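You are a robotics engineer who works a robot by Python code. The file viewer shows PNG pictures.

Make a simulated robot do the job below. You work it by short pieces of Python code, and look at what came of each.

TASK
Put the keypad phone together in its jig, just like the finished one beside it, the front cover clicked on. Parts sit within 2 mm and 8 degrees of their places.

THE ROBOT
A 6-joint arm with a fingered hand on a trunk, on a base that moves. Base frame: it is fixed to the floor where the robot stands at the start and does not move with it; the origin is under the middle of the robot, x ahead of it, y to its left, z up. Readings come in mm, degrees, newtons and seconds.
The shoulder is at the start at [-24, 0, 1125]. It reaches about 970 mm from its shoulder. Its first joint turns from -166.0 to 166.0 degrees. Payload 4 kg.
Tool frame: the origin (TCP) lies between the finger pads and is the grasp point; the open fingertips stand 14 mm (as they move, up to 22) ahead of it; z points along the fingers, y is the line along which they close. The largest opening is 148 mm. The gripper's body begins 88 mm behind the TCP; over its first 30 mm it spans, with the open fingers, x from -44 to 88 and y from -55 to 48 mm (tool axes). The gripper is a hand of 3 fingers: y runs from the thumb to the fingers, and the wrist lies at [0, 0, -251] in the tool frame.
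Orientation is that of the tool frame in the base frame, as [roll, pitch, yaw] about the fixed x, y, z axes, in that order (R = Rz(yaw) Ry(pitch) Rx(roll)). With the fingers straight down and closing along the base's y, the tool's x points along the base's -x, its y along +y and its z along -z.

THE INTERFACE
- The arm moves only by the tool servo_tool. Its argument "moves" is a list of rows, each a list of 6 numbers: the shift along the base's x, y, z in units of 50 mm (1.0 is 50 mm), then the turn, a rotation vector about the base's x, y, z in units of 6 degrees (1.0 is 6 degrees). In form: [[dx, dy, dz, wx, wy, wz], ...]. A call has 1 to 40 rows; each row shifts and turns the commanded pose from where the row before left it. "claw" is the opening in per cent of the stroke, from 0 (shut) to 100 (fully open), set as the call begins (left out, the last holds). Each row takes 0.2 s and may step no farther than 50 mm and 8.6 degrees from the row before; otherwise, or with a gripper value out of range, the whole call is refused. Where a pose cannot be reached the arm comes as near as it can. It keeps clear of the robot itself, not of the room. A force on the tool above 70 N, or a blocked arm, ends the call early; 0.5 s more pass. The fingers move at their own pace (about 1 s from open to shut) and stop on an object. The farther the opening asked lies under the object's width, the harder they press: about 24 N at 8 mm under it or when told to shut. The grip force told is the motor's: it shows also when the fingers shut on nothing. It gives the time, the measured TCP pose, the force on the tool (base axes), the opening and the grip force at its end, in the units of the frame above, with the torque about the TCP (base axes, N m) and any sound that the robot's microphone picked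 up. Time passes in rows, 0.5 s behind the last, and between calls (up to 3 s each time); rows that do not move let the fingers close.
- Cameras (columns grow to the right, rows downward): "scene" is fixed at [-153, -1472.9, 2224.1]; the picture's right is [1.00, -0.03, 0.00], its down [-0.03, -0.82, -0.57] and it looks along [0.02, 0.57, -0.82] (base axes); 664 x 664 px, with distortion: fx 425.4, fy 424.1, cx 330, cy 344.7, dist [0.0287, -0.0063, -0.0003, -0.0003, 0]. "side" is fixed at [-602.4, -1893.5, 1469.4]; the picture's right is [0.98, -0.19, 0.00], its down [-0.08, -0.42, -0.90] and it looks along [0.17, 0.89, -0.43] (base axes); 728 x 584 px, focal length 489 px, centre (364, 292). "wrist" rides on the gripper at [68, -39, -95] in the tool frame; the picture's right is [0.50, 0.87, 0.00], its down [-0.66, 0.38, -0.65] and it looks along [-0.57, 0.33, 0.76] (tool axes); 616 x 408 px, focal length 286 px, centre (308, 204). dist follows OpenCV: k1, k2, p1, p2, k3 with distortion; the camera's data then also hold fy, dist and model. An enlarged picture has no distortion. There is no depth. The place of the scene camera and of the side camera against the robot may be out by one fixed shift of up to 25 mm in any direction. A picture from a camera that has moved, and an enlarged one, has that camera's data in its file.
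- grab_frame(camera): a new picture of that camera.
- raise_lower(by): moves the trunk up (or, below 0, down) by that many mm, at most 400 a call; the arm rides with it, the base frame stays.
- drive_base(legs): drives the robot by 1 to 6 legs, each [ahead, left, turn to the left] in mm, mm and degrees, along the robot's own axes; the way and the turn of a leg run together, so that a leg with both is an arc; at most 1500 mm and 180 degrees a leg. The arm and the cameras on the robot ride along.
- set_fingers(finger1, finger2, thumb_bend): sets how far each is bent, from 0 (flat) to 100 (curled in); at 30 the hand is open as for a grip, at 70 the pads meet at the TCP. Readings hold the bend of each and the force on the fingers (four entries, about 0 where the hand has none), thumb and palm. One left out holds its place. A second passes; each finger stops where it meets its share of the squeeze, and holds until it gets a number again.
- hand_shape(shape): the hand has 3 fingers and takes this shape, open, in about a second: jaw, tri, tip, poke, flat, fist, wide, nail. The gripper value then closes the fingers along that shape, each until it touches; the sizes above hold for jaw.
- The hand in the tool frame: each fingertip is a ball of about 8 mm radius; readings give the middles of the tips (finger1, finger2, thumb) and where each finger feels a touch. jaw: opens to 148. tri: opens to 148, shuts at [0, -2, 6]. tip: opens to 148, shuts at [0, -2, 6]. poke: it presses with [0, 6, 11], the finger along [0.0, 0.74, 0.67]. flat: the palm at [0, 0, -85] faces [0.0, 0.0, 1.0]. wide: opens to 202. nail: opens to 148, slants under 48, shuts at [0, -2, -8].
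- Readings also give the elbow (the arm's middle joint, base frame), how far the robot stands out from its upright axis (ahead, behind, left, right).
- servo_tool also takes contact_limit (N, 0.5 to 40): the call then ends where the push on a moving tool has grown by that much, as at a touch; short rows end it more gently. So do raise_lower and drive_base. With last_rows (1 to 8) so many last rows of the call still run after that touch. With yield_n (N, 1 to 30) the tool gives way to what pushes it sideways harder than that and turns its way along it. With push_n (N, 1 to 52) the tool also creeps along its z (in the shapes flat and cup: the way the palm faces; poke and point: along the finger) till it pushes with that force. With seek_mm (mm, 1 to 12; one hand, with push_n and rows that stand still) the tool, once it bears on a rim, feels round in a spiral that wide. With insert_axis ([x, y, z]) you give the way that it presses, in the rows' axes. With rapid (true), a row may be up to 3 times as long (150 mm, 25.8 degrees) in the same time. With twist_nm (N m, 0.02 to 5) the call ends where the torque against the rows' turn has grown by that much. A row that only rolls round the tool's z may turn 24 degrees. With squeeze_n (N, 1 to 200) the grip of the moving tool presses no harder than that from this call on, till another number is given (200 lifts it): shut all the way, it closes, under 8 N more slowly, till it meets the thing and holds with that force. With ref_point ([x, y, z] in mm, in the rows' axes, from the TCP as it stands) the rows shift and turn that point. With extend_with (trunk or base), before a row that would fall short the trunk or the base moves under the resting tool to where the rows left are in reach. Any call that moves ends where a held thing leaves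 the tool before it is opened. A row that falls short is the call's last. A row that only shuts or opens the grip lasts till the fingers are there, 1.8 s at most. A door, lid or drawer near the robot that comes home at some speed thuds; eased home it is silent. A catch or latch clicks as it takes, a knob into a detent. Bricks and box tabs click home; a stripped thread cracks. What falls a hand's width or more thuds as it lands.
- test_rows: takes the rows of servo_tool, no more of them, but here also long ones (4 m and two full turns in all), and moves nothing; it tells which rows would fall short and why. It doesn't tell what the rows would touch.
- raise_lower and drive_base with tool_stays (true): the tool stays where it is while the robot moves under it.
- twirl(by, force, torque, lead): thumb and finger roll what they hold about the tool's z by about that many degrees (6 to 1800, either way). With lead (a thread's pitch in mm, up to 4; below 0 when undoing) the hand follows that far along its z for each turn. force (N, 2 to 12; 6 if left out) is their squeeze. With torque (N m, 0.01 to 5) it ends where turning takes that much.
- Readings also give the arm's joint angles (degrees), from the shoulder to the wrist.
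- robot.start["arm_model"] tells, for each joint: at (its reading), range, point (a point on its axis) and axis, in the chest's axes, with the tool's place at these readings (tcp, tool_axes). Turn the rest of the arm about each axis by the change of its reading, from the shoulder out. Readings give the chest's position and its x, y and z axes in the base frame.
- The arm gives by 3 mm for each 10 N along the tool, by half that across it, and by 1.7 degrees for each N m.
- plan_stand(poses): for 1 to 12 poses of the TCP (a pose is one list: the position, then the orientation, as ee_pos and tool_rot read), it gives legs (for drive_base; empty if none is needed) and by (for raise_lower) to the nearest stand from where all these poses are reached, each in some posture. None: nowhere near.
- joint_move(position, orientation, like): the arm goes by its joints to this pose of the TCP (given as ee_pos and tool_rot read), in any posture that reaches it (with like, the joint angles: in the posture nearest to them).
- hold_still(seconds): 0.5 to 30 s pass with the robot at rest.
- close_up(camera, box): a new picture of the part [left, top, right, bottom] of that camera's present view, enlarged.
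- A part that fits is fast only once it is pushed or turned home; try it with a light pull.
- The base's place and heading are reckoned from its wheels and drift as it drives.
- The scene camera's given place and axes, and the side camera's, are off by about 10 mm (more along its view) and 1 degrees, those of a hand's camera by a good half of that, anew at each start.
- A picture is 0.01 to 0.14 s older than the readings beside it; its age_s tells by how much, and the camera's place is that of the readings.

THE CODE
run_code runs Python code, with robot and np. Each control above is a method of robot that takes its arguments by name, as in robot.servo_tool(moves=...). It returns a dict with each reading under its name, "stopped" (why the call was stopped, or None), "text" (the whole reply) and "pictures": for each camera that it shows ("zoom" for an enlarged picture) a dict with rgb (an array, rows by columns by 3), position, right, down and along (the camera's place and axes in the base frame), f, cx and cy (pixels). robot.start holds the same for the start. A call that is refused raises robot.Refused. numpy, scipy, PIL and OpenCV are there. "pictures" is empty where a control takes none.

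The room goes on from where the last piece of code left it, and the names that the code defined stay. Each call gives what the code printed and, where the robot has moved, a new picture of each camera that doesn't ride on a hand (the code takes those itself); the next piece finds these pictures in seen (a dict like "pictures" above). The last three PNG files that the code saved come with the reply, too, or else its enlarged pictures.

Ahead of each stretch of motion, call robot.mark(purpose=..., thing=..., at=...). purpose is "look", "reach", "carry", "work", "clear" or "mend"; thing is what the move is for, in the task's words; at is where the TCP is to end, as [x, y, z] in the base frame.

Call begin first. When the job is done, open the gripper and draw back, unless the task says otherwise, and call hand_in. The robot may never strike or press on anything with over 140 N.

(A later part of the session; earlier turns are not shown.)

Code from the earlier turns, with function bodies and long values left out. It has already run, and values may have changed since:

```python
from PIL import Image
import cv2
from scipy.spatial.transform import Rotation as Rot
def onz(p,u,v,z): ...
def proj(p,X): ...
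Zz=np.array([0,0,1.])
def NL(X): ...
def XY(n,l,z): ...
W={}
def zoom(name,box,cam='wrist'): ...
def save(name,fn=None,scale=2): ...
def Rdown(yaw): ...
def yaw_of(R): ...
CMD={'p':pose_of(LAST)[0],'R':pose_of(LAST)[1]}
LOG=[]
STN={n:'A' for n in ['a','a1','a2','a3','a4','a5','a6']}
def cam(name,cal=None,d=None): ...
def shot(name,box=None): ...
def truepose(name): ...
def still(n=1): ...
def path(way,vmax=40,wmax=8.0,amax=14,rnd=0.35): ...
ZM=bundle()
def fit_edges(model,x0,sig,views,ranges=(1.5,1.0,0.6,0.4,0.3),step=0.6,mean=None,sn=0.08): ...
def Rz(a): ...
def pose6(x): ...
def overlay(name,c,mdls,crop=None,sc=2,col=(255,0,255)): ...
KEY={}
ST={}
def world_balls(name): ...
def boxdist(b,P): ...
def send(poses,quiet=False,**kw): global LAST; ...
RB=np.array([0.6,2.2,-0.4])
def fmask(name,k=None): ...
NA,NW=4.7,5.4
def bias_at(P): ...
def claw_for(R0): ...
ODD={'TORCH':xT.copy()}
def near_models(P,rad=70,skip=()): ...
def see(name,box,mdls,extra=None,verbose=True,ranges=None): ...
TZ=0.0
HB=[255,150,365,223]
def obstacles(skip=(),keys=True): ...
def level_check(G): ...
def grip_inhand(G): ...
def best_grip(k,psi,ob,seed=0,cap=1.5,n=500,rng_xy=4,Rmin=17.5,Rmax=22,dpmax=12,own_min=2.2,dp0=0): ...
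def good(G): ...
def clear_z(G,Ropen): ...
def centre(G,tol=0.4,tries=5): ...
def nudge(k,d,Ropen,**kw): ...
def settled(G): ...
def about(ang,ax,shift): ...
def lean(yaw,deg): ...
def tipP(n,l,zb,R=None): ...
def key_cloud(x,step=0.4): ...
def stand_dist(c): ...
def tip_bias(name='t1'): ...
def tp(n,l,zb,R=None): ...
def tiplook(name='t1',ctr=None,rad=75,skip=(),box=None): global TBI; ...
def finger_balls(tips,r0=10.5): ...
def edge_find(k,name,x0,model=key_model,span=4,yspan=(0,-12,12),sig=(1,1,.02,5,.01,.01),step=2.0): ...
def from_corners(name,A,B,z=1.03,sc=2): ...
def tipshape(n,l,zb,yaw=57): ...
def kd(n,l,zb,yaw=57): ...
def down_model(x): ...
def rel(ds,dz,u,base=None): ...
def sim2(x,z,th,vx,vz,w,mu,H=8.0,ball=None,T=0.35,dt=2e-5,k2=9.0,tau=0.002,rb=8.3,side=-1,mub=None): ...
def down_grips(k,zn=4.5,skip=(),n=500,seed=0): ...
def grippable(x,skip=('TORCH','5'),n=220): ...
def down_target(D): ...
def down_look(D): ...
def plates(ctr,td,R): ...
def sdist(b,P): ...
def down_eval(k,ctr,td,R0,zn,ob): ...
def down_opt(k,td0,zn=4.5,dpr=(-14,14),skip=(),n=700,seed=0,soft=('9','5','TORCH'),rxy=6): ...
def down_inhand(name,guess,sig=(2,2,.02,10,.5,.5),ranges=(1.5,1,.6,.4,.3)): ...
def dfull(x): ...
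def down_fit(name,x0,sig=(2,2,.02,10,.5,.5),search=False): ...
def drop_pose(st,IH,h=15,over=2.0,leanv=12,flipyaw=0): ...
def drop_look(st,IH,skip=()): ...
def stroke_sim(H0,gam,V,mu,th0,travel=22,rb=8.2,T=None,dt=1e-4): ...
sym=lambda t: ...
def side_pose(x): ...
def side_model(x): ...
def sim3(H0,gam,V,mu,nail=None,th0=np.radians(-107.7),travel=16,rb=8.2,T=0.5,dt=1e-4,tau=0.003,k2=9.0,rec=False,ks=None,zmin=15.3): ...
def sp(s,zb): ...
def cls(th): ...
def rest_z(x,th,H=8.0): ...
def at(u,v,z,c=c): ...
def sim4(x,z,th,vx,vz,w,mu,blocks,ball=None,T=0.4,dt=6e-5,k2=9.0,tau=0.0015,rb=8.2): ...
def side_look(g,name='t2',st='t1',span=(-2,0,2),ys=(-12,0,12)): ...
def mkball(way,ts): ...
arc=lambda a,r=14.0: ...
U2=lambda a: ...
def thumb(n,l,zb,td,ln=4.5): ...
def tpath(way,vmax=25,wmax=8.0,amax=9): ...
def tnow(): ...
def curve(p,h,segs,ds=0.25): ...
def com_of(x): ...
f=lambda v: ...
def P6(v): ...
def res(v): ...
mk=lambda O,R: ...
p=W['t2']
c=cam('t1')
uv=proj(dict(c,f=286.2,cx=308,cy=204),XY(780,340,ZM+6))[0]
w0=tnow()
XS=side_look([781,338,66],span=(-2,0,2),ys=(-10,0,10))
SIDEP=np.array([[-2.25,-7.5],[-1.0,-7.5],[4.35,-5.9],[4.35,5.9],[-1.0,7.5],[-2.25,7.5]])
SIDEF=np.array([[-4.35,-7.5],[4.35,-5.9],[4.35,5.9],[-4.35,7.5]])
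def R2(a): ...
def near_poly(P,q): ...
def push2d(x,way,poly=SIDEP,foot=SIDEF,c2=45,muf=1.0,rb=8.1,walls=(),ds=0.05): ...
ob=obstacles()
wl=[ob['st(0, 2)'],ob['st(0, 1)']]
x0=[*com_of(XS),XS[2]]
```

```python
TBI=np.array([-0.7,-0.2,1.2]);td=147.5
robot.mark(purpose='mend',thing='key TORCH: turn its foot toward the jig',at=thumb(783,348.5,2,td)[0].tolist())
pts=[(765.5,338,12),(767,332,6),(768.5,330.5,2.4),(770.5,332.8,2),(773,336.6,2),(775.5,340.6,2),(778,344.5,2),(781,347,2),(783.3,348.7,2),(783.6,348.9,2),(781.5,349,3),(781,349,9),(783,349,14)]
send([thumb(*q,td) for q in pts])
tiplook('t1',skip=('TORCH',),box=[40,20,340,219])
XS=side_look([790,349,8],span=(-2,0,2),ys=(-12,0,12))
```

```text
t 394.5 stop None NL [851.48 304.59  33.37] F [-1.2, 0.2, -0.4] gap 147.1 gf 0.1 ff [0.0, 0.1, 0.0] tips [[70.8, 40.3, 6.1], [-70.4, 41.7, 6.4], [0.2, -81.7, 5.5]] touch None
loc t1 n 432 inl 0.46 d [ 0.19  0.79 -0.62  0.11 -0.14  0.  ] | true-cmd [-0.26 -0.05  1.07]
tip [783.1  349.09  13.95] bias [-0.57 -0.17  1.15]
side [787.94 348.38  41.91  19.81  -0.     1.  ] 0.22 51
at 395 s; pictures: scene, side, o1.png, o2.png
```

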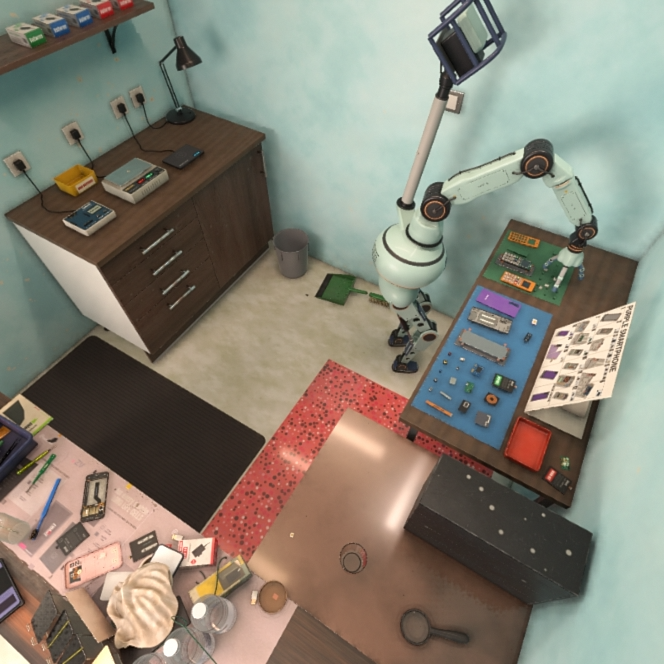

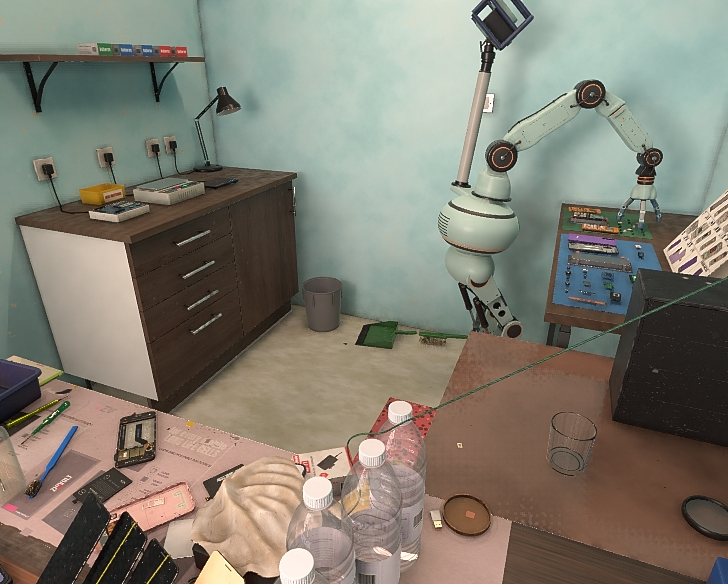

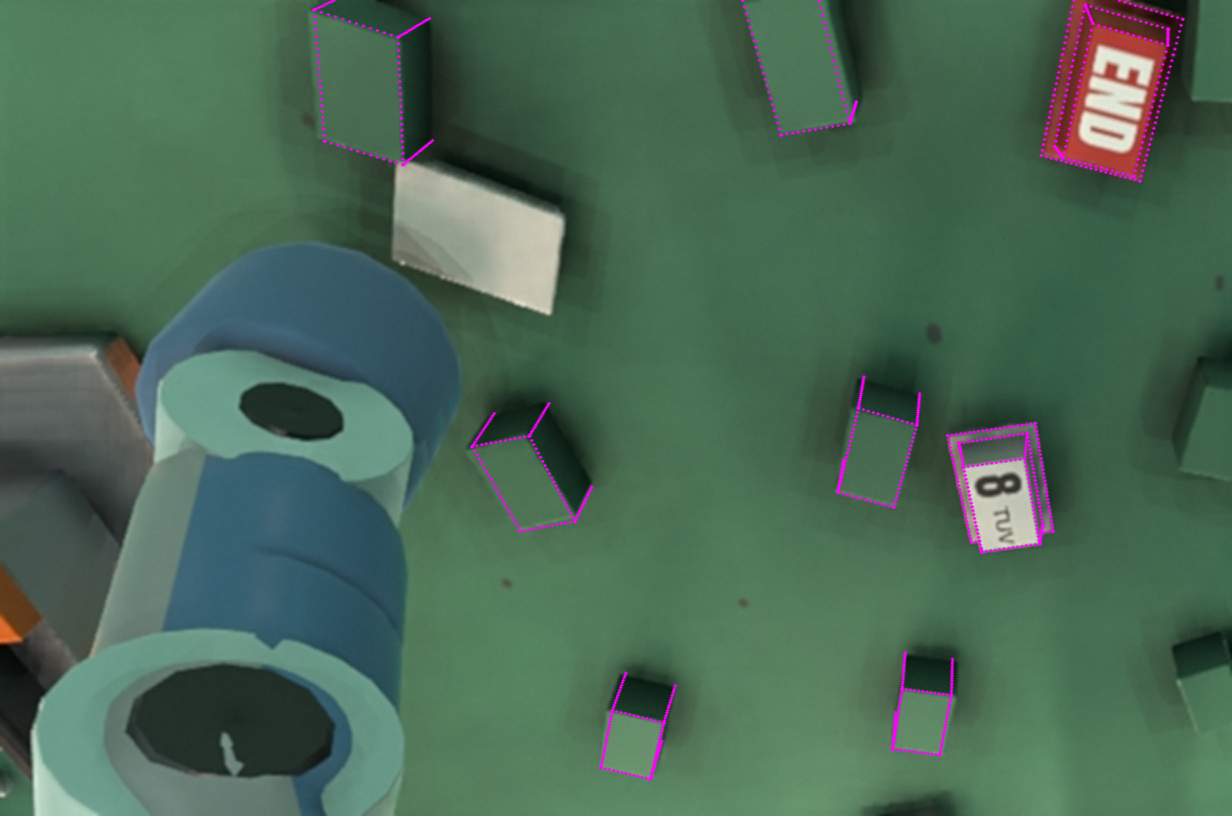

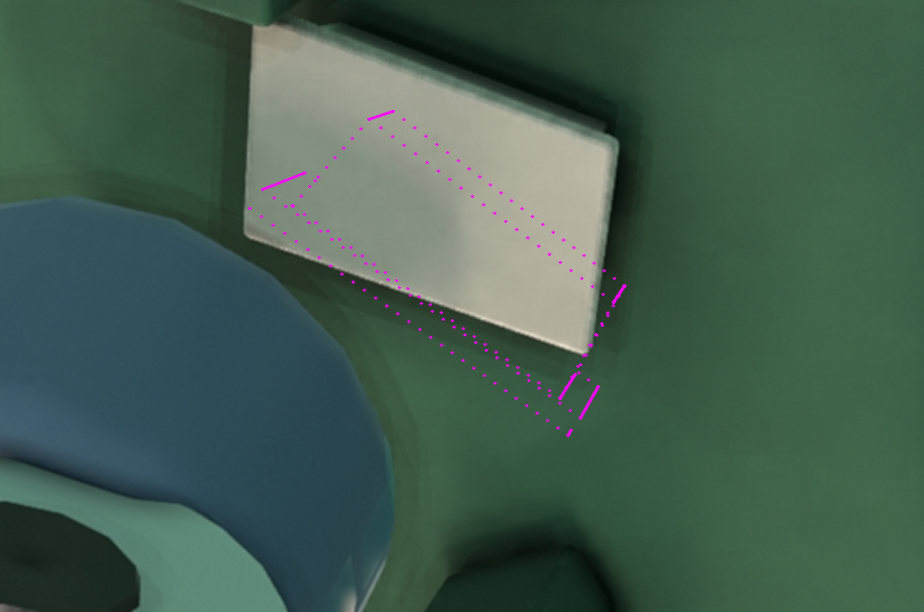

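```python
c=cam('t1');Q=np.array([NL(onz(c,u/2,v/2,ZM+6.2))[:2] for u,v in [(398,163),(565,215),(552,314),(393,260)]]);print(Q,np.linalg.norm(Q-np.roll(Q,1,0),axis=1))
d=Q[0]-Q[3]+Q[1]-Q[2];x0=np.r_[Q.mean(0),ZM+6.21,np.degrees(np.arctan2(d[1],d[0])),0,180];print(x0)
uv=proj(dict(c,f=286.2,cx=308,cy=204),XY(*x0[:3]))[0]
shot('t2',[uv[0]-52,uv[1]-34.5,uv[0]+52,uv[1]+34.5]);STN['t2']='t1'
x,info=fit_edges(down_model,x0,[1,1,.02,5,.01,.01],[('t2',cam('t2'),world_balls('t2'))],ranges=(1.2,.8,.5,.3),step=.3);print(x,info['inl'],info['n'])
Image.fromarray(overlay('t2',cam('t2'),[down_model(x)],sc=2)).save('o2.png');XD=x
zoom('s1',[606,203,636,227],'side');save('s1','o3',1.5)
```

```text
[[786.43 361.98]
 [800.29 356.32]
 [795.62 346.75]
 [782.07 353.2 ]] [ 9.8  14.97 10.65 15.01]
[791.1  354.56 857.54  63.79   0.   180.  ]
[790.99 354.58 857.53  64.05  -0.   180.  ] 0.98 242
at 395 s; pictures: o2.png, o3.png
```

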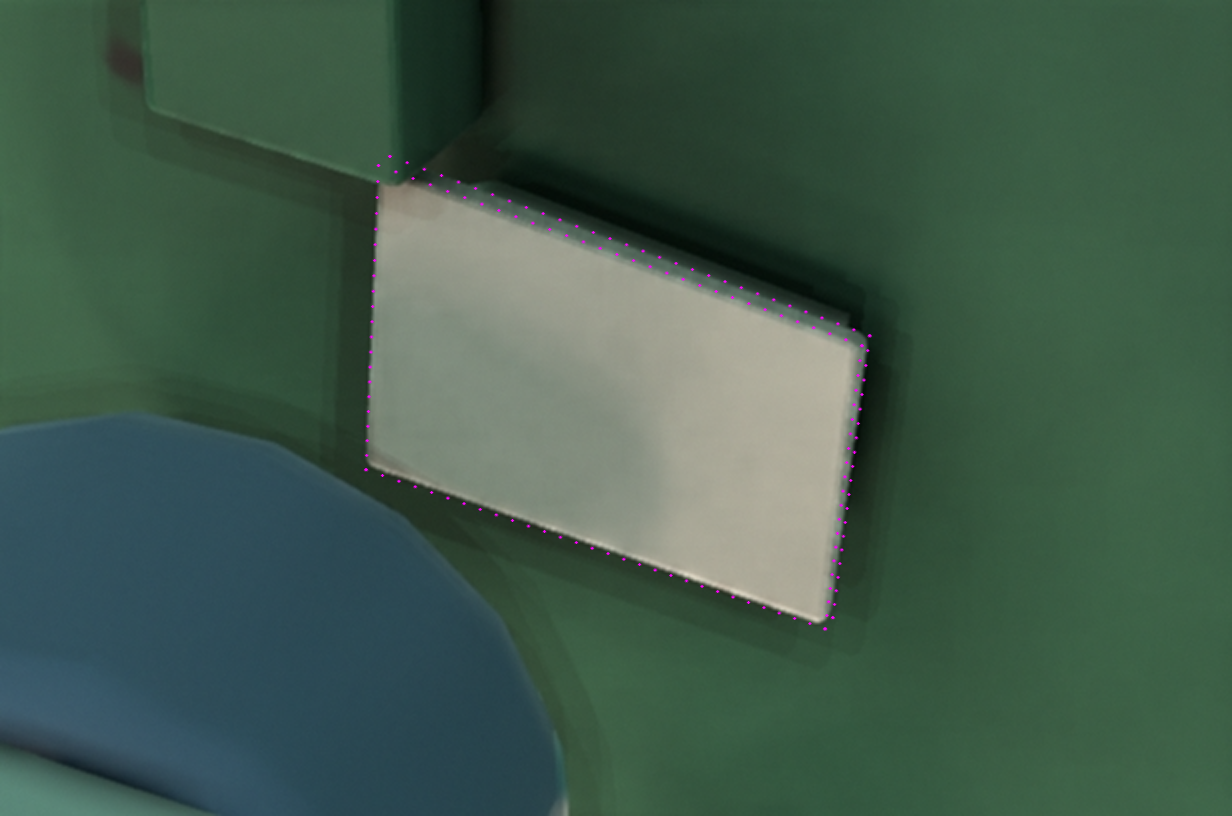

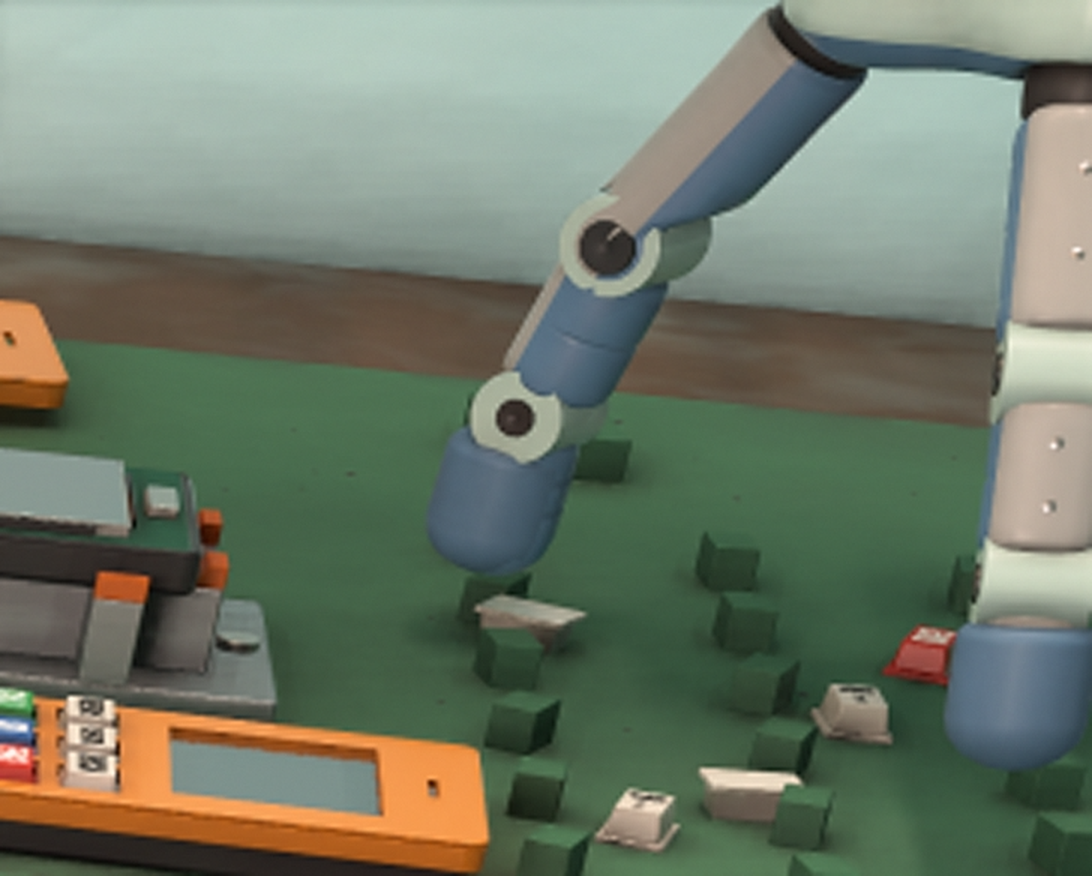

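```python
ODD['TORCH']=XD.copy();KEY['TORCH']=np.array([*XD[:2],ZM,XD[3],0,0])
D=down_opt('TORCH',XD[3]+120,n=700,dpr=(-8,8))
for q in [(754,362),(754,368),(754,374),(754,380),(754,388),(758,374),(758,382),(750,374)]: print(q,grippable([*q,ZM,3,0,0],n=150))
print(TZ,HB,NA,NW)
for p_,kw,r in LOG[-16:]: print((NL(p_[0])-[0,0,ZM]).round(1),kw,r['t'],r['finger_gap'],[r['finger forces'][i] for i in (0,1,4)])
```

```text
TORCH td 184.1 [ 0.7 -0.2  0.  21.5] own 7.9 {'st(0, 1)': 1.51} ctr [790.7 352.3] J7 13
(754, 362) [np.float64(-5.1), np.float64(1.2)]
(754, 368) [np.float64(-4.5), np.float64(1.2)]
(754, 374) [np.float64(-3.0), np.float64(1.5)]
(754, 380) [np.float64(-3.0), np.float64(3.9)]
(754, 388) [np.float64(-0.4), np.float64(1.4)]
(758, 374) [np.float64(-0.9), np.float64(1.2)]
(758, 382) [np.float64(0.2), np.float64(1.4)]
(750, 374) [np.float64(-8.0), np.float64(4.0)]
0.0 [255, 150, 365, 223] 4.7 5.4
[798.5 266.7   5.2] {} 365.4 24.0 [0.1, 0.0, 5.3]
[798.2 266.6   4.6] {} 366.5 23.9 [0.0, 0.9, 0.0]
[798.2 266.6   3.3] {} 367.2 23.9 [0.0, 2.6, 0.0]
[798.2 266.6   3.3] {'claw': 0, 'squeeze_n': 3} 368.5 8.8 [3.3, 4.4, 3.1]
[798.2 266.6  12.3] {} 369.5 9.1 [3.0, 4.2, 3.0]
[790.1 367.4  28.3] {} 372.5 9.1 [3.1, 4.2, 2.9]
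[790.1 367.4  28.3] {'claw': 12.837837837837839} 373.5 17.7 [0.1, 0.0, 0.0]
[790.1 359.4  58.3] {} 374.9 18.5 [0.1, 0.0, 0.0]
[783.3 298.1  42.4] {'claw': 100} 376.9 147.1 [0.0, 0.1, 0.0]
[766.5 262.8  53.4] {} 378.1 147.2 [0.0, 0.0, 0.0]
[747.6 259.1  40. ] {} 379.4 147.2 [0.1, 0.0, 0.0]
[766.1 286.5  56. ] {} 380.5 147.2 [0.1, 0.0, 0.0]
[838.3 435.7  26.9] {} 386.0 147.2 [0.0, 0.0, 0.0]
[844.5 306.8  27.3] {} 390.2 147.1 [0.0, 0.1, 0.1]
[834.2 302.6  33.9] {} 391.6 147.1 [0.0, 0.1, 0.0]
[852.  305.9  33.2] {} 394.5 147.1 [0.0, 0.1, 0.0]
at 395 s; pictures: none, as the robot has not moved
```

```python
Pg,Rg=down_target(D);b=bias_at(Pg);robot.mark(purpose='reach',thing='key TORCH',at=Pg.tolist())
p0=CMD['p'].copy();R0_=CMD['R'].copy()
first=(p0+Zz*13+(Pg-p0)*[0.03,0.03,0],lean(yaw_of(R0_)+2,3.5));keep=dict(CMD);CMD['p'],CMD['R']=first
poses=[first]+path([(np.r_[(p0*0.4+Pg*0.6)[:2],ZM+50],Rdown(50)),(np.r_[(Pg-b)[:2],ZM+42],Rg),(Pg-b+Zz*15,Rg)],vmax=26,amax=12);CMD.update(keep);print(len(poses))
send(poses,claw=claw_for(D['R0']))
x=down_look(D)
```

```text
9
t 396.8 stop None NL [792.08 351.98  19.57] F [-0.2, 0.0, -0.3] gap 29.4 gf 0.1 ff [0.0, 0.0, 0.0] tips [[19.2, 10.4, -8.3], [-19.2, 11.5, -7.9], [-0.1, -24.1, -8.0]] touch None
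loc m1 n 216 inl 0.25 d [-0.14  0.52 -0.3   0.11  0.18  0.1 ] | true-cmd [-0.2  -0.51  1.32]
TORCH moved [ 0.48 -0.19 -0.01 -0.09  0.    0.  ] 0.9 242
at 397 s; pictures: scene, side, o1.png
```

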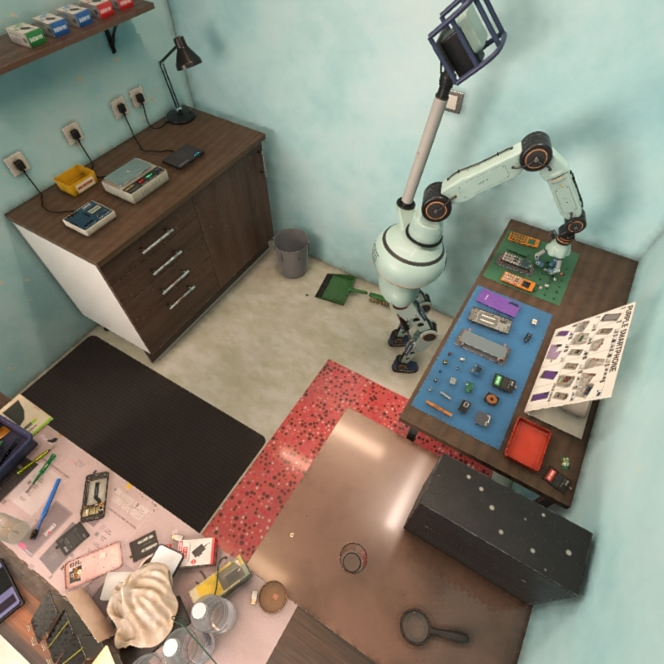

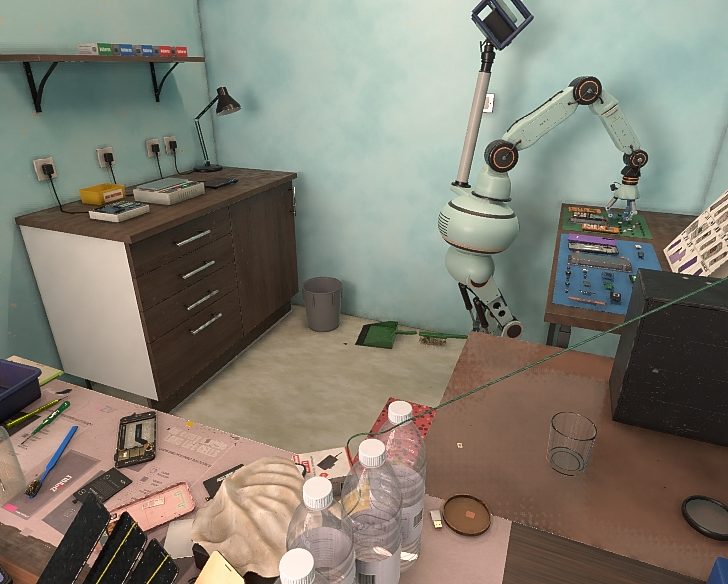

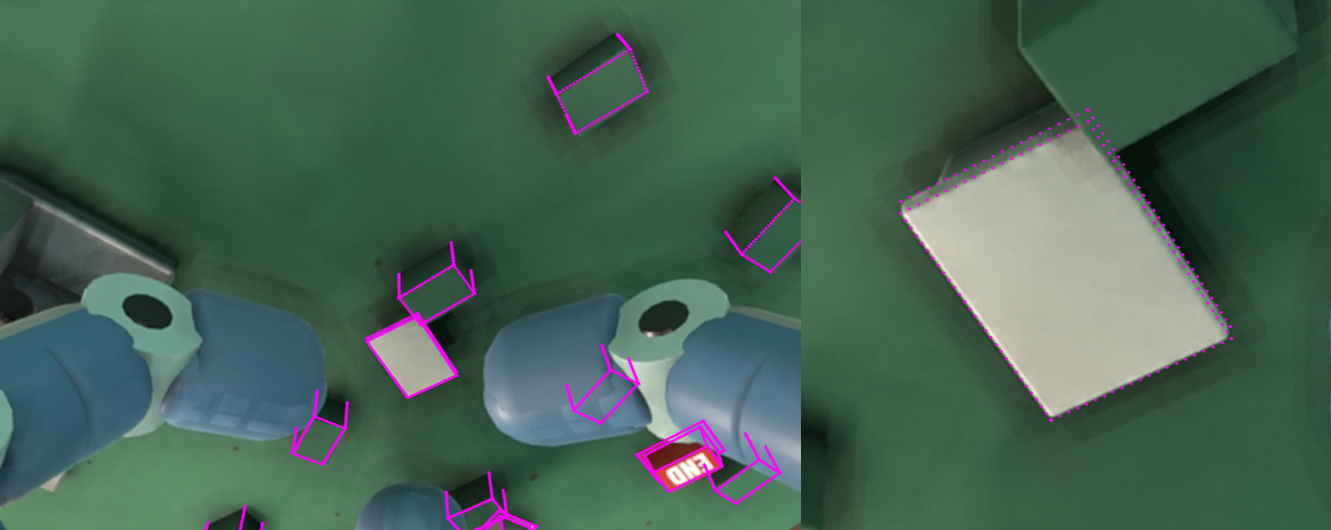

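```python
ODD['TORCH']=(x+XD)/2;D['ctr']=D['ctr']+U2(334)*0.8
Pg,Rg=down_target(D);Pt,_=truepose('m1');b=0.8*(Pt-CMD['p'])+0.2*bias_at(Pg);Pc=Pg-b-Zz*0.2
r=send([(Pc+Zz*h,Rg) for h in (10,4.5,1.5,0.3,0)])
if max(r['finger forces'])<1.0:
    r=send(still(3),claw=0,squeeze_n=3)
    see('m1',[160,45,460,244],near_models(Pg,rad=85));shot('m3',HB);STN['m3']='m1'
    x0=ODD['TORCH'].copy();x0[:2]=D['ctr']+2.3*U2(D['td']-120);x0[3]=D['td']-120
    IH,xk=down_fit('m3',x0,search=True);print(NL(truepose('m1')[0])-[0,0,ZM])
```

```text
t 397.9 stop None NL [790.17 351.81   3.77] F [0.7, 0.4, 0.4] gap 27.9 gf 0.2 ff [0.0, 0.0, 0.0] tips [[19.2, 10.4, -8.3], [-19.2, 11.5, -7.9], [-0.3, -21.8, -7.7]] touch None
t 399.5 stop None NL [790.22 351.73   3.87] F [-0.3, -0.22, 0.58] gap 10.0 gf 3.1 ff [4.3, 4.5, 3.1] tips [[11.3, 5.8, -8.5], [-9.2, 5.8, -7.6], [-0.4, -13.1, -7.6]] touch [[5.9, 6.0, -1.8], [-4.4, 4.9, -2.8], [2.0, -8.7, -2.0]]
loc m1 n 111 inl 0.18 d [-0.76  2.15  1.36  0.05  0.01  0.01] | true-cmd [-0.74 -0.57  1.69]
in hand [ 2.08  0.11 -1.39] key [791.1 353.8 857.5  67.5  -0.  181.5] 0.84 116
[791.15 351.69   4.81]
at 400 s; pictures: scene, side, o2.png
```

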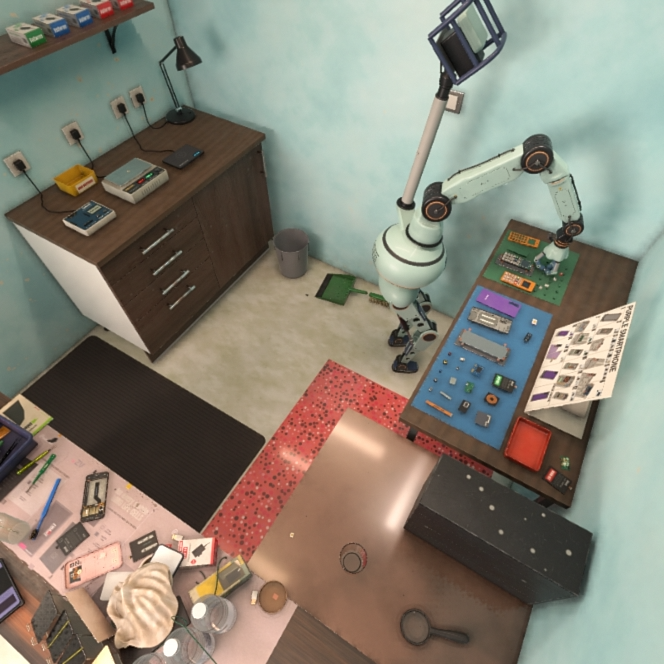

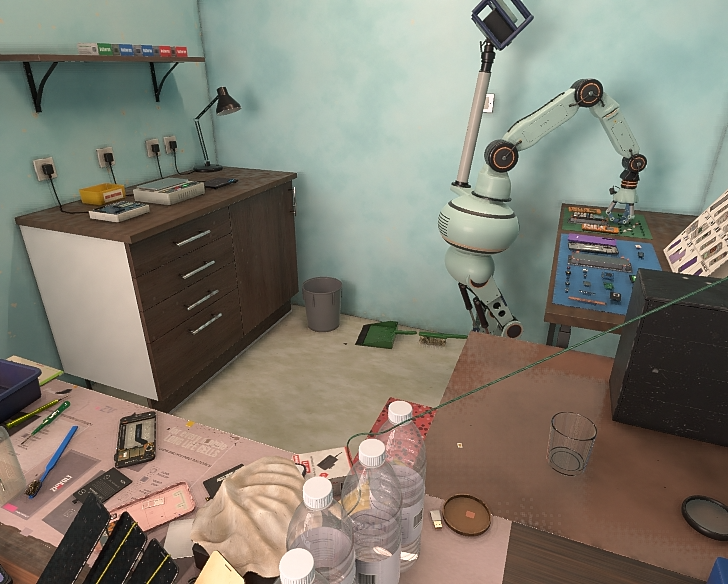

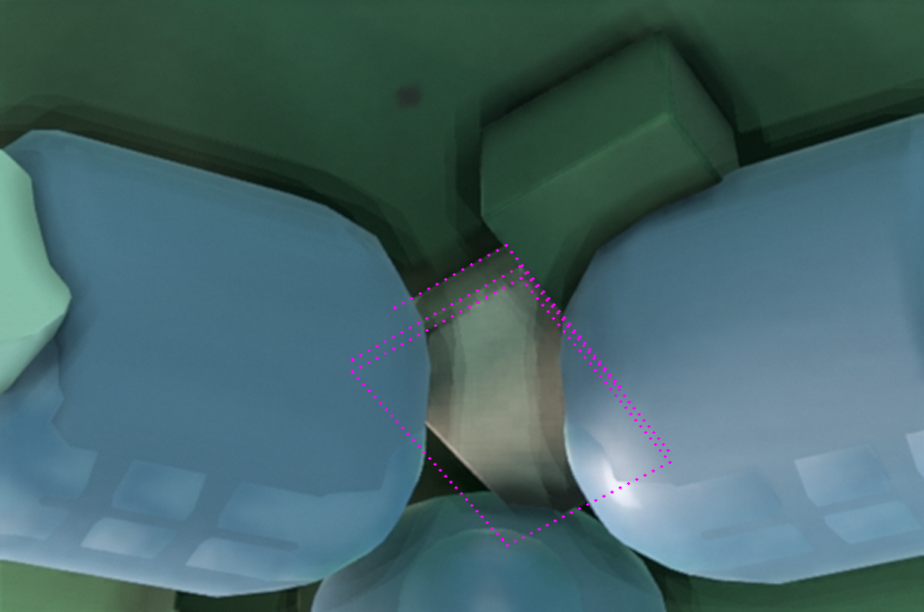

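```python
for p_,kw,r in LOG[-17:-13]+LOG[-1:]: print((NL(p_[0])-[0,0,ZM]).round(1),kw,r['t'],r['finger_gap'],r['fingertips'],r.get('touch'),(NL(np.array(r['ee_pos'])+RB)-[0,0,ZM]).round(1))
shot('m4',[283,160,338,196.5]);STN['m4']='m1';save('m4','o1')
```

```text
[798.2 266.6   3.3] {} 367.2 23.9 [[17.3, 10.1, -8.9], [-16.1, 8.5, -8.5], [-0.3, -21.2, -9.2]] [None, [-16.1, 11.8, -2.0], None] [796.3 265.6   5.8]
[798.2 266.6   3.3] {'claw': 0, 'squeeze_n': 3} 368.5 8.8 [[11.5, 7.7, -8.4], [-9.4, 5.8, -8.5], [-0.1, -12.6, -8.1]] [[8.2, 0.6, -2.5], [-6.2, 3.4, -2.3], [4.5, -6.6, -0.3]] [796.5 267.    4.3]
[798.2 266.6  12.3] {} 369.5 9.1 [[11.5, 7.7, -8.4], [-9.4, 5.8, -8.5], [-0.1, -12.6, -8.1]] [[7.9, 1.1, -1.9], [-5.8, 2.6, -2.0], [3.7, -7.3, -1.4]] [796.1 265.6  11.2]
[790.1 367.4  28.3] {} 372.5 9.1 [[11.5, 7.7, -8.4], [-9.4, 5.8, -8.5], [-0.1, -12.6, -8.1]] [[9.0, 1.0, -1.3], [-6.0, 3.4, -1.8], [4.1, -7.5, -1.0]] [788.3 368.   29.4]
[791.5 352.6   3.1] {'claw': 0, 'squeeze_n': 3} 399.5 10.0 [[11.3, 5.8, -8.5], [-9.2, 5.8, -7.6], [-0.4, -13.1, -7.6]] [[5.9, 6.0, -1.8], [-4.4, 4.9, -2.8], [2.0, -8.7, -2.0]] [790.2 351.7   3.9]
at 400 s; pictures: o1.png
```

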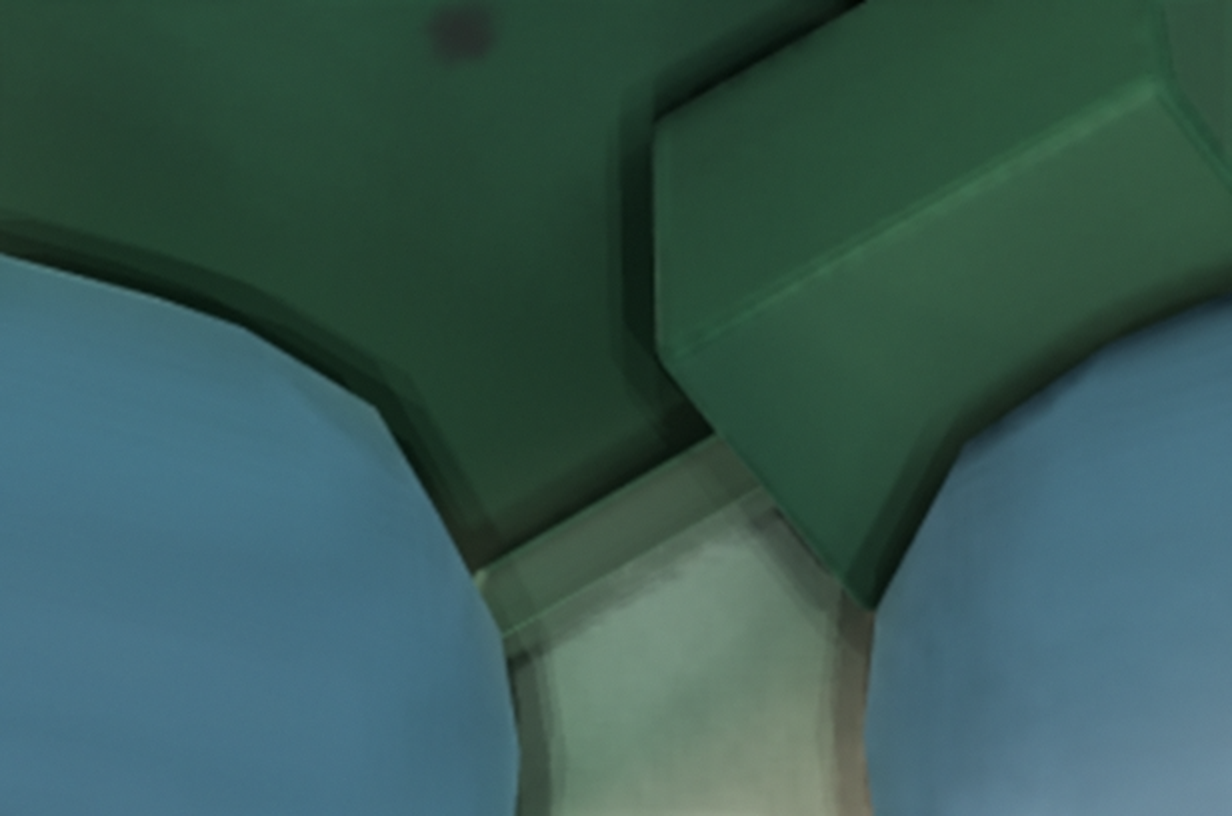

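```python
def ledge_pose(st,IH,over=1.2,h=0.6):
    s=ST[st];O,Rk=pose6([*(s[:2]-U2(s[2])*(3.3+over)),ZM+8+h+6.21,s[2],0,180]);Rt=Rk@IH[1].T;Rt=Rdown(yaw_of(Rt));return O-Rt@IH[0],Rt
IH=(IH[0]+[0.5,0.3,0],IH[1])
Pt,Rt=ledge_pose((0,2),IH,h=1.6);b=bias_at(Pt);print(NL(Pt)-[0,0,ZM],yaw_of(Rt),yaw_of(CMD['R']),b)
robot.mark(purpose='mend',thing='key TORCH: roll it over the stand edge',at=Pt.tolist())
p0=CMD['p'].copy();R0_=CMD['R'].copy();aw=XY(*U2(300),0)-XY(0,0,0);Pc=Pt-b
poses=[(p0+Zz*h+aw*a,R0_) for h,a in ((1.5,.4),(4.5,.8),(8,1.2))];keep=dict(CMD);CMD['p']=poses[-1][0]
poses+=path([(np.r_[(p0+aw*4)[:2],Pc[2]+3.5],R0_),(Pc+Zz*3,Rt),(Pc,Rt)],vmax=12,amax=5,wmax=7.5);CMD.update(keep);print(len(poses))
send(poses)
def ledge_look(st):
    global IH
    P0=XY(*ST[st][:2],ZM);mdl=near_models(P0,rad=85)
    see('m1',[160,45,460,244],mdl);shot('m4',HB);STN['m4']='m1';P,R=truepose('m4');c=cam('m4');m=cv2.dilate(fmask('m4'),np.ones((5,5),np.uint8))
    def mod(v):
        O,Rk,sg,so=dfull([0,0,ZM,0,0,0]);return P+R@(IH[0]+v[:3]),R@Rot.from_rotvec(v[3:],degrees=True).as_matrix()@IH[1],sg,so
    best=None
    for d in [(0,0),(.8,0),(-.8,0),(0,.8),(0,-.8)]:
      for a in (0,5,-5):
        v,info=fit_edges_m(mod,np.r_[d,0,0,0,a],[1,1,.4,3,3,8],[('m4',c,m)],ranges=(.7,.5,.4,.3),step=.25);s_=info['inl']*info['n']
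        if best is None or s_>best[0]: best=(s_,v,info)
    _,v,info=best;O,Rk,_,_=mod(v);s=ST[st];ux=U2(s[2]);com=NL(O+Rk@[0,0,2.8]);d=com[:2]-s[:2];ya=NL(XY(0,0,0)+Rk[:,1])
    e=dict(over=-d@ux-3.3,along=d@[-ux[1],ux[0]],h=com[2]-ZM-8-3.41,yaw=(np.degrees(np.arctan2(ya[1],ya[0]))-90-s[2]+90)%180-90)
    print('in-hand change',v.round(2),info['inl'],info['n'],{a:round(float(b),2) for a,b in e.items()},'TCP',NL(P)-[0,0,ZM])
    Image.fromarray(np.hstack([overlay('m1',cam('m1'),mdl,sc=1.3),overlay('m4',c,[mod(v)],sc=1.3)])).save('o1.png');return e
e=ledge_look((0,2))
```

```text
[779.72 326.92  14.42] -0.06729005116344298 61.07293832830385 [-1.09 -0.18  0.56]
15
t 402.9 stop None NL [778.33 327.08  15.57] F [-0.1, -0.3, -0.4] gap 9.2 gf 3.3 ff [4.9, 4.6, 3.0] tips [[11.3, 5.8, -8.5], [-9.2, 5.8, -7.6], [0.3, -12.3, -8.2]] touch [[7.8, 4.8, -2.5], [-3.6, 5.1, -1.0], [2.5, -8.5, -2.5]]
loc m1 n 281 inl 0.31 d [ 0.33 -0.85 -0.49 -0.28  0.18  0.06] | true-cmd [-1.54 -0.34  0.63]
in-hand change [ 0.52  0.12  0.26 -1.97  4.95 -4.39] 0.99 137 {'over': 0.83, 'along': -0.2, 'h': 1.43, 'yaw': 4.47} TCP [779.42 326.54  14.5 ]
at 403 s; pictures: scene, side, o1.png
```

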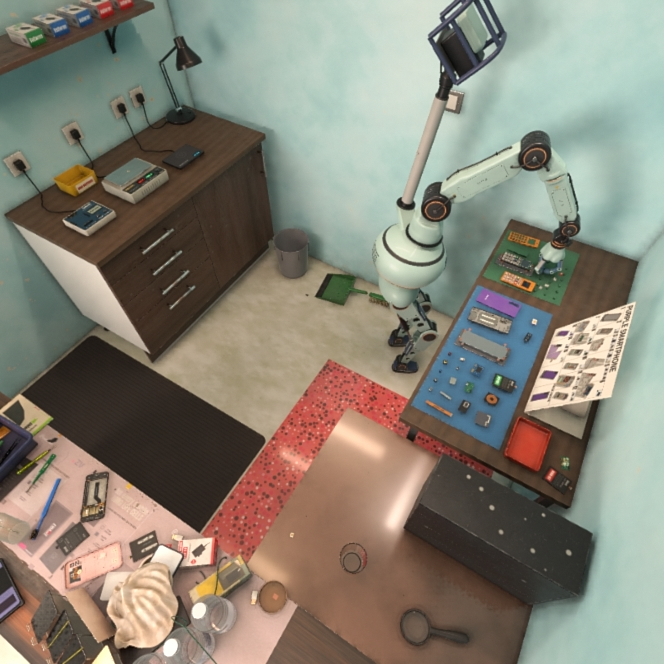

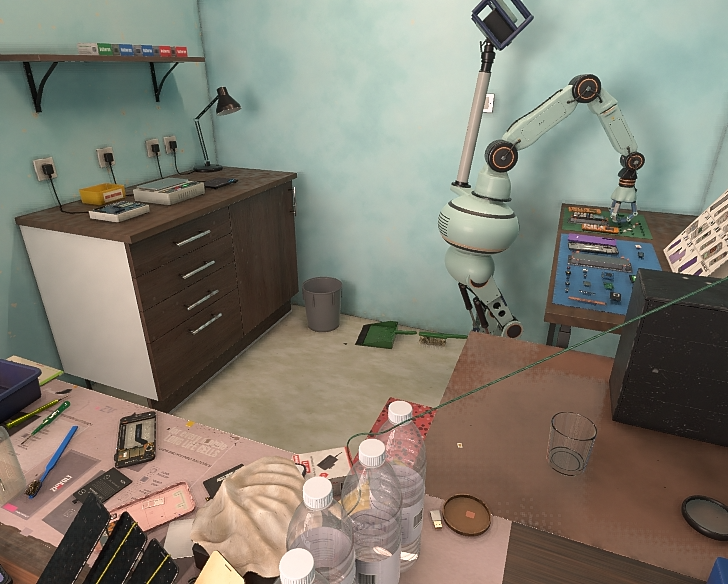

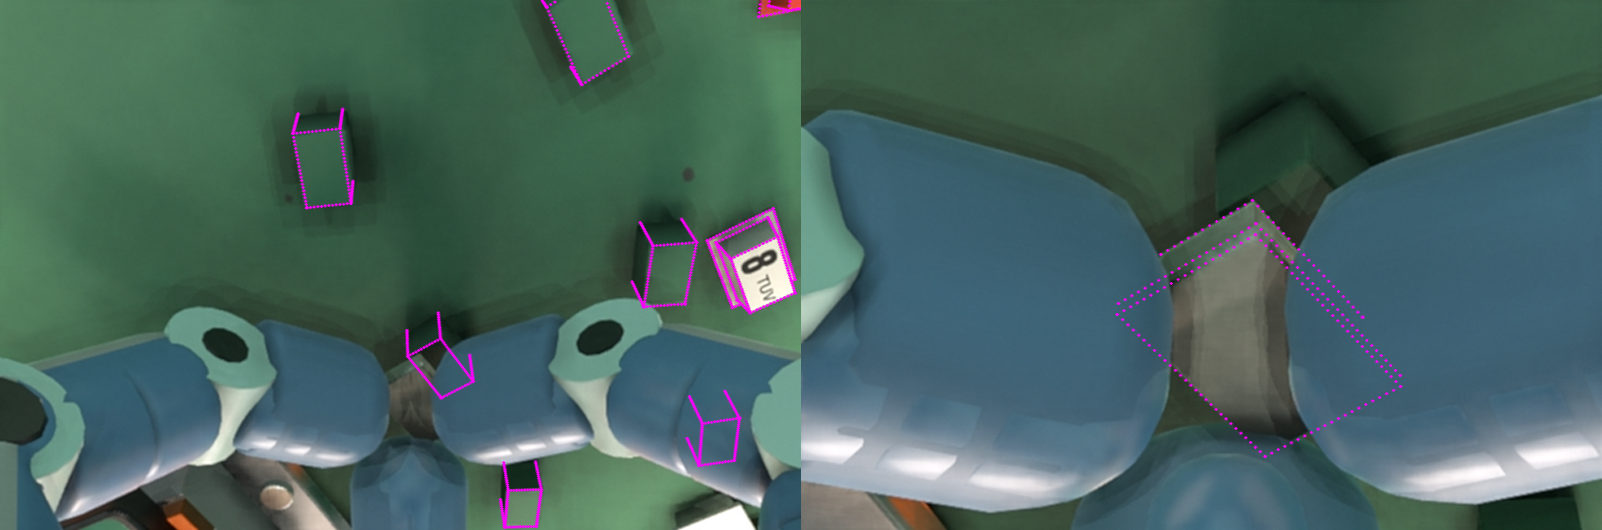

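```python
P,R=truepose('m4');kc=P+R@IH[0];Rn=Rz(-4.5)@CMD['R'];sh=XY(*(-U2(6.5)*0.4),0)-XY(0,0,0)+(R@IH[0]-Rz(-4.5)@R@IH[0])
send([(CMD['p']+sh-Zz*1.8,Rn)])
robot.mark(purpose='clear',thing='key TORCH',at=CMD['p'].tolist())
send(still(2),claw=claw_for(22))
P0=XY(786,328,ZM);mdl=near_models(P0,rad=85);see('m1',[160,45,460,244],mdl)
shot('m4',[245,130,375,216]);STN['m4']='m1';save('m4','o2',1.5)
zoom('s1',[606,203,636,227],'side');save('s1','o3',1.2)
```

```text
t 403.5 stop None NL [777.74 326.69  13.87] F [0.3, -0.2, -0.1] gap 9.2 gf 2.9 ff [4.9, 4.6, 3.0] tips [[11.3, 5.8, -8.5], [-9.2, 5.8, -7.6], [0.3, -12.3, -8.2]] touch [[7.3, 5.3, -2.6], [-3.9, 4.9, -0.9], [1.4, -8.9, -1.7]]
t 404.9 stop None NL [777.66 326.64  13.87] F [-0.05, 0.05, 0.03] gap 27.6 gf 0.1 ff [0.0, 0.1, 0.0] tips [[19.3, 11.2, -8.5], [-18.8, 10.4, -7.2], [-0.3, -22.7, -8.1]] touch None
loc m1 n 261 inl 0.31 d [ 1.43  1.69  0.77  0.17 -0.15 -0.02] | true-cmd [-1.06 -0.12  1.62]
at 405 s; pictures: scene, side, o2.png, o3.png
```

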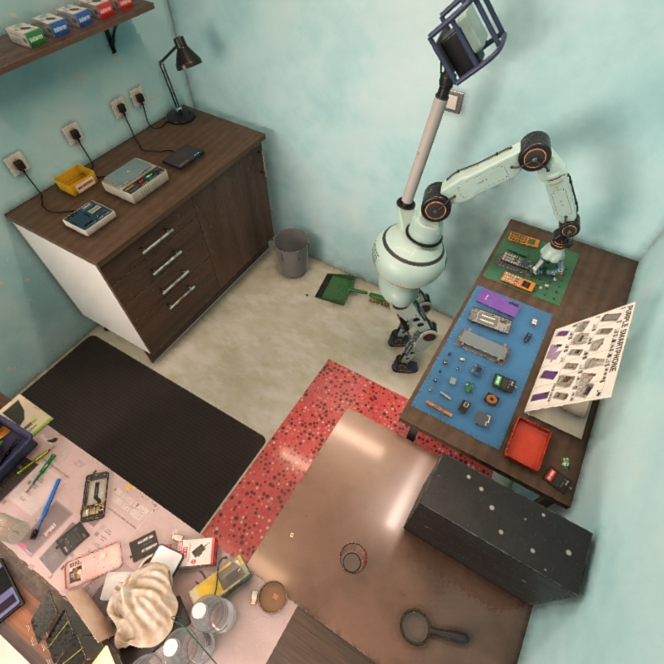

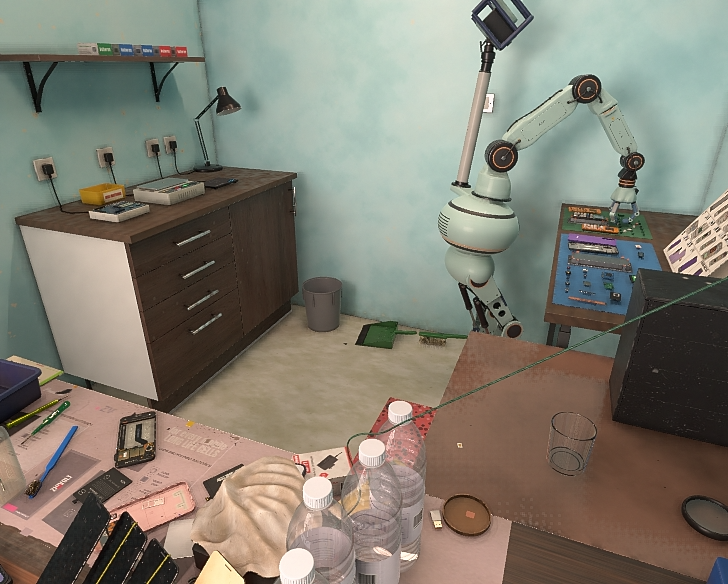

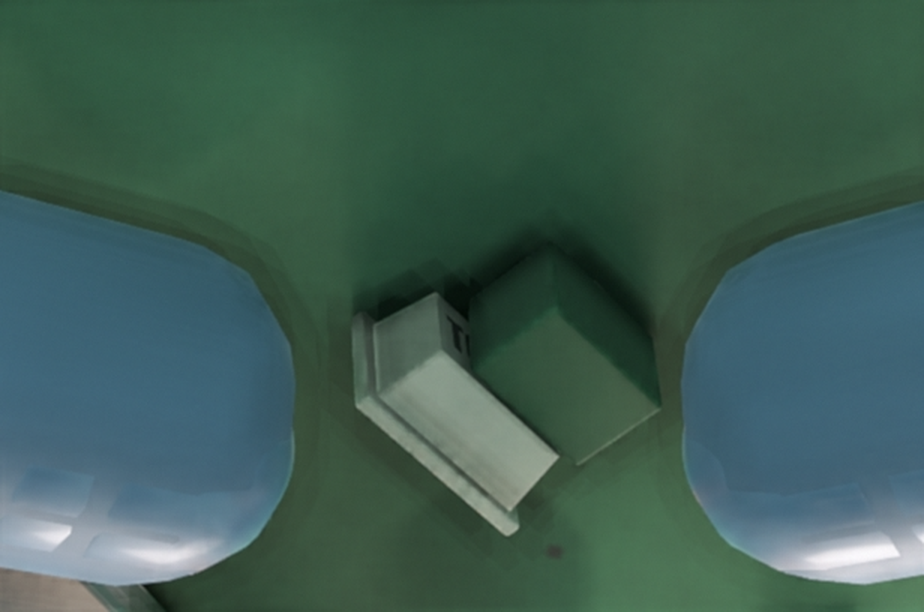

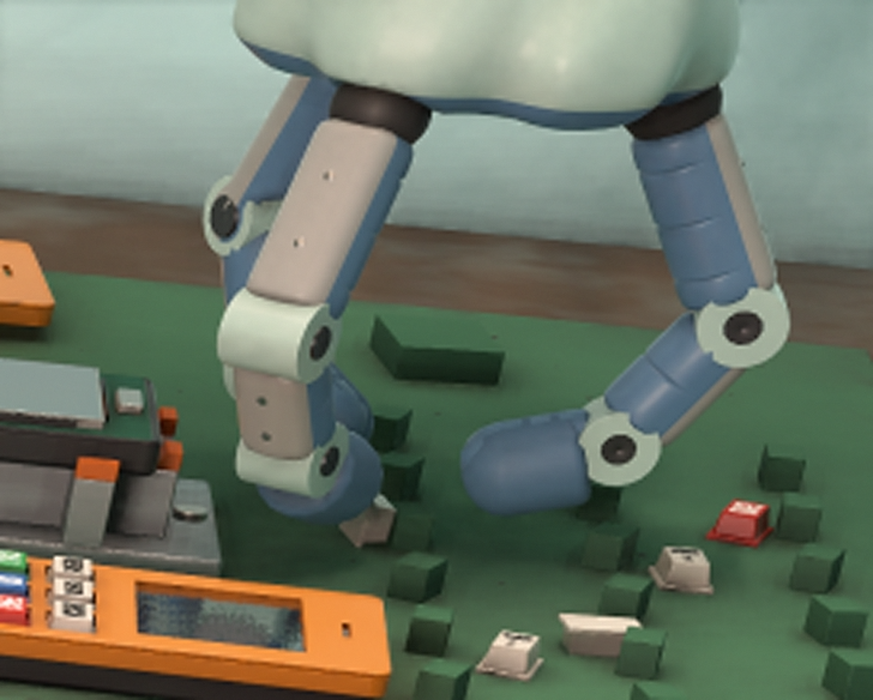

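```python
XS=side_look([775.3,327,6.5],name='m2',st='m1',span=(-1,0,1),ys=(-4,0,4))
ODD['TORCH']=np.array([0,0,ZM,0,0,180.]);cm=com_of(XS);KEY['TORCH']=np.array([*cm,ZM,XS[2],0,0]);hd=XS[2]+180;print(cm,hd)
TBI=np.array([-0.7,0.0,1.3]);S0=cm-U2(hd)*10.5;td=183
robot.mark(purpose='mend',thing='key TORCH: slide it to the base plate',at=thumb(*S0,9,td)[0].tolist())
p0=CMD['p'].copy();y0=yaw_of(CMD['R']);sN=XY(1,0,0)-XY(0,0,0)
send([(p0+Zz*7,Rdown(y0)),(p0+Zz*18+sN*4,Rdown(y0+5)),(p0+Zz*26+sN*11,Rdown(y0+12))])
A=thumb(*S0,24,td);poses=path([(A[0]-sN*10,A[1]),thumb(*(S0-U2(hd)*2),13,td),thumb(*S0,9.2,td)],vmax=22,amax=9);print(len(poses))
send(poses,claw=100)
tiplook('t1',skip=('TORCH',),box=[40,20,340,219])
```

```text
side [773.5  327.7    9.59  20.81   0.     1.  ] 0.77 174
[776.81 328.26] 189.5940054741987
t 406.0 stop None NL [790.96 327.64  38.67] F [-0.2, 0.0, 0.5] gap 27.6 gf 0.0 ff [0.0, 0.1, 0.1] tips [[19.3, 11.2, -8.5], [-18.8, 10.4, -7.2], [-0.3, -22.7, -8.1]] touch None
10
t 408.5 stop None NL [867.12 333.94  28.17] F [0.2, -0.6, -0.2] gap 146.7 gf 0.0 ff [0.0, 0.0, 0.0] tips [[71.3, 41.2, 5.4], [-70.7, 40.9, 6.4], [0.1, -82.0, 5.9]] touch None
loc t1 n 327 inl 0.58 d [ 1.89  2.36 -0.64 -0.23  0.02  0.08] | true-cmd [-1.37  0.27  0.26]
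tip [786.49 329.82   7.88] bias [-1.36  0.21 -0.02]
at 408 s; pictures: scene, side, o2.png, o1.png
```

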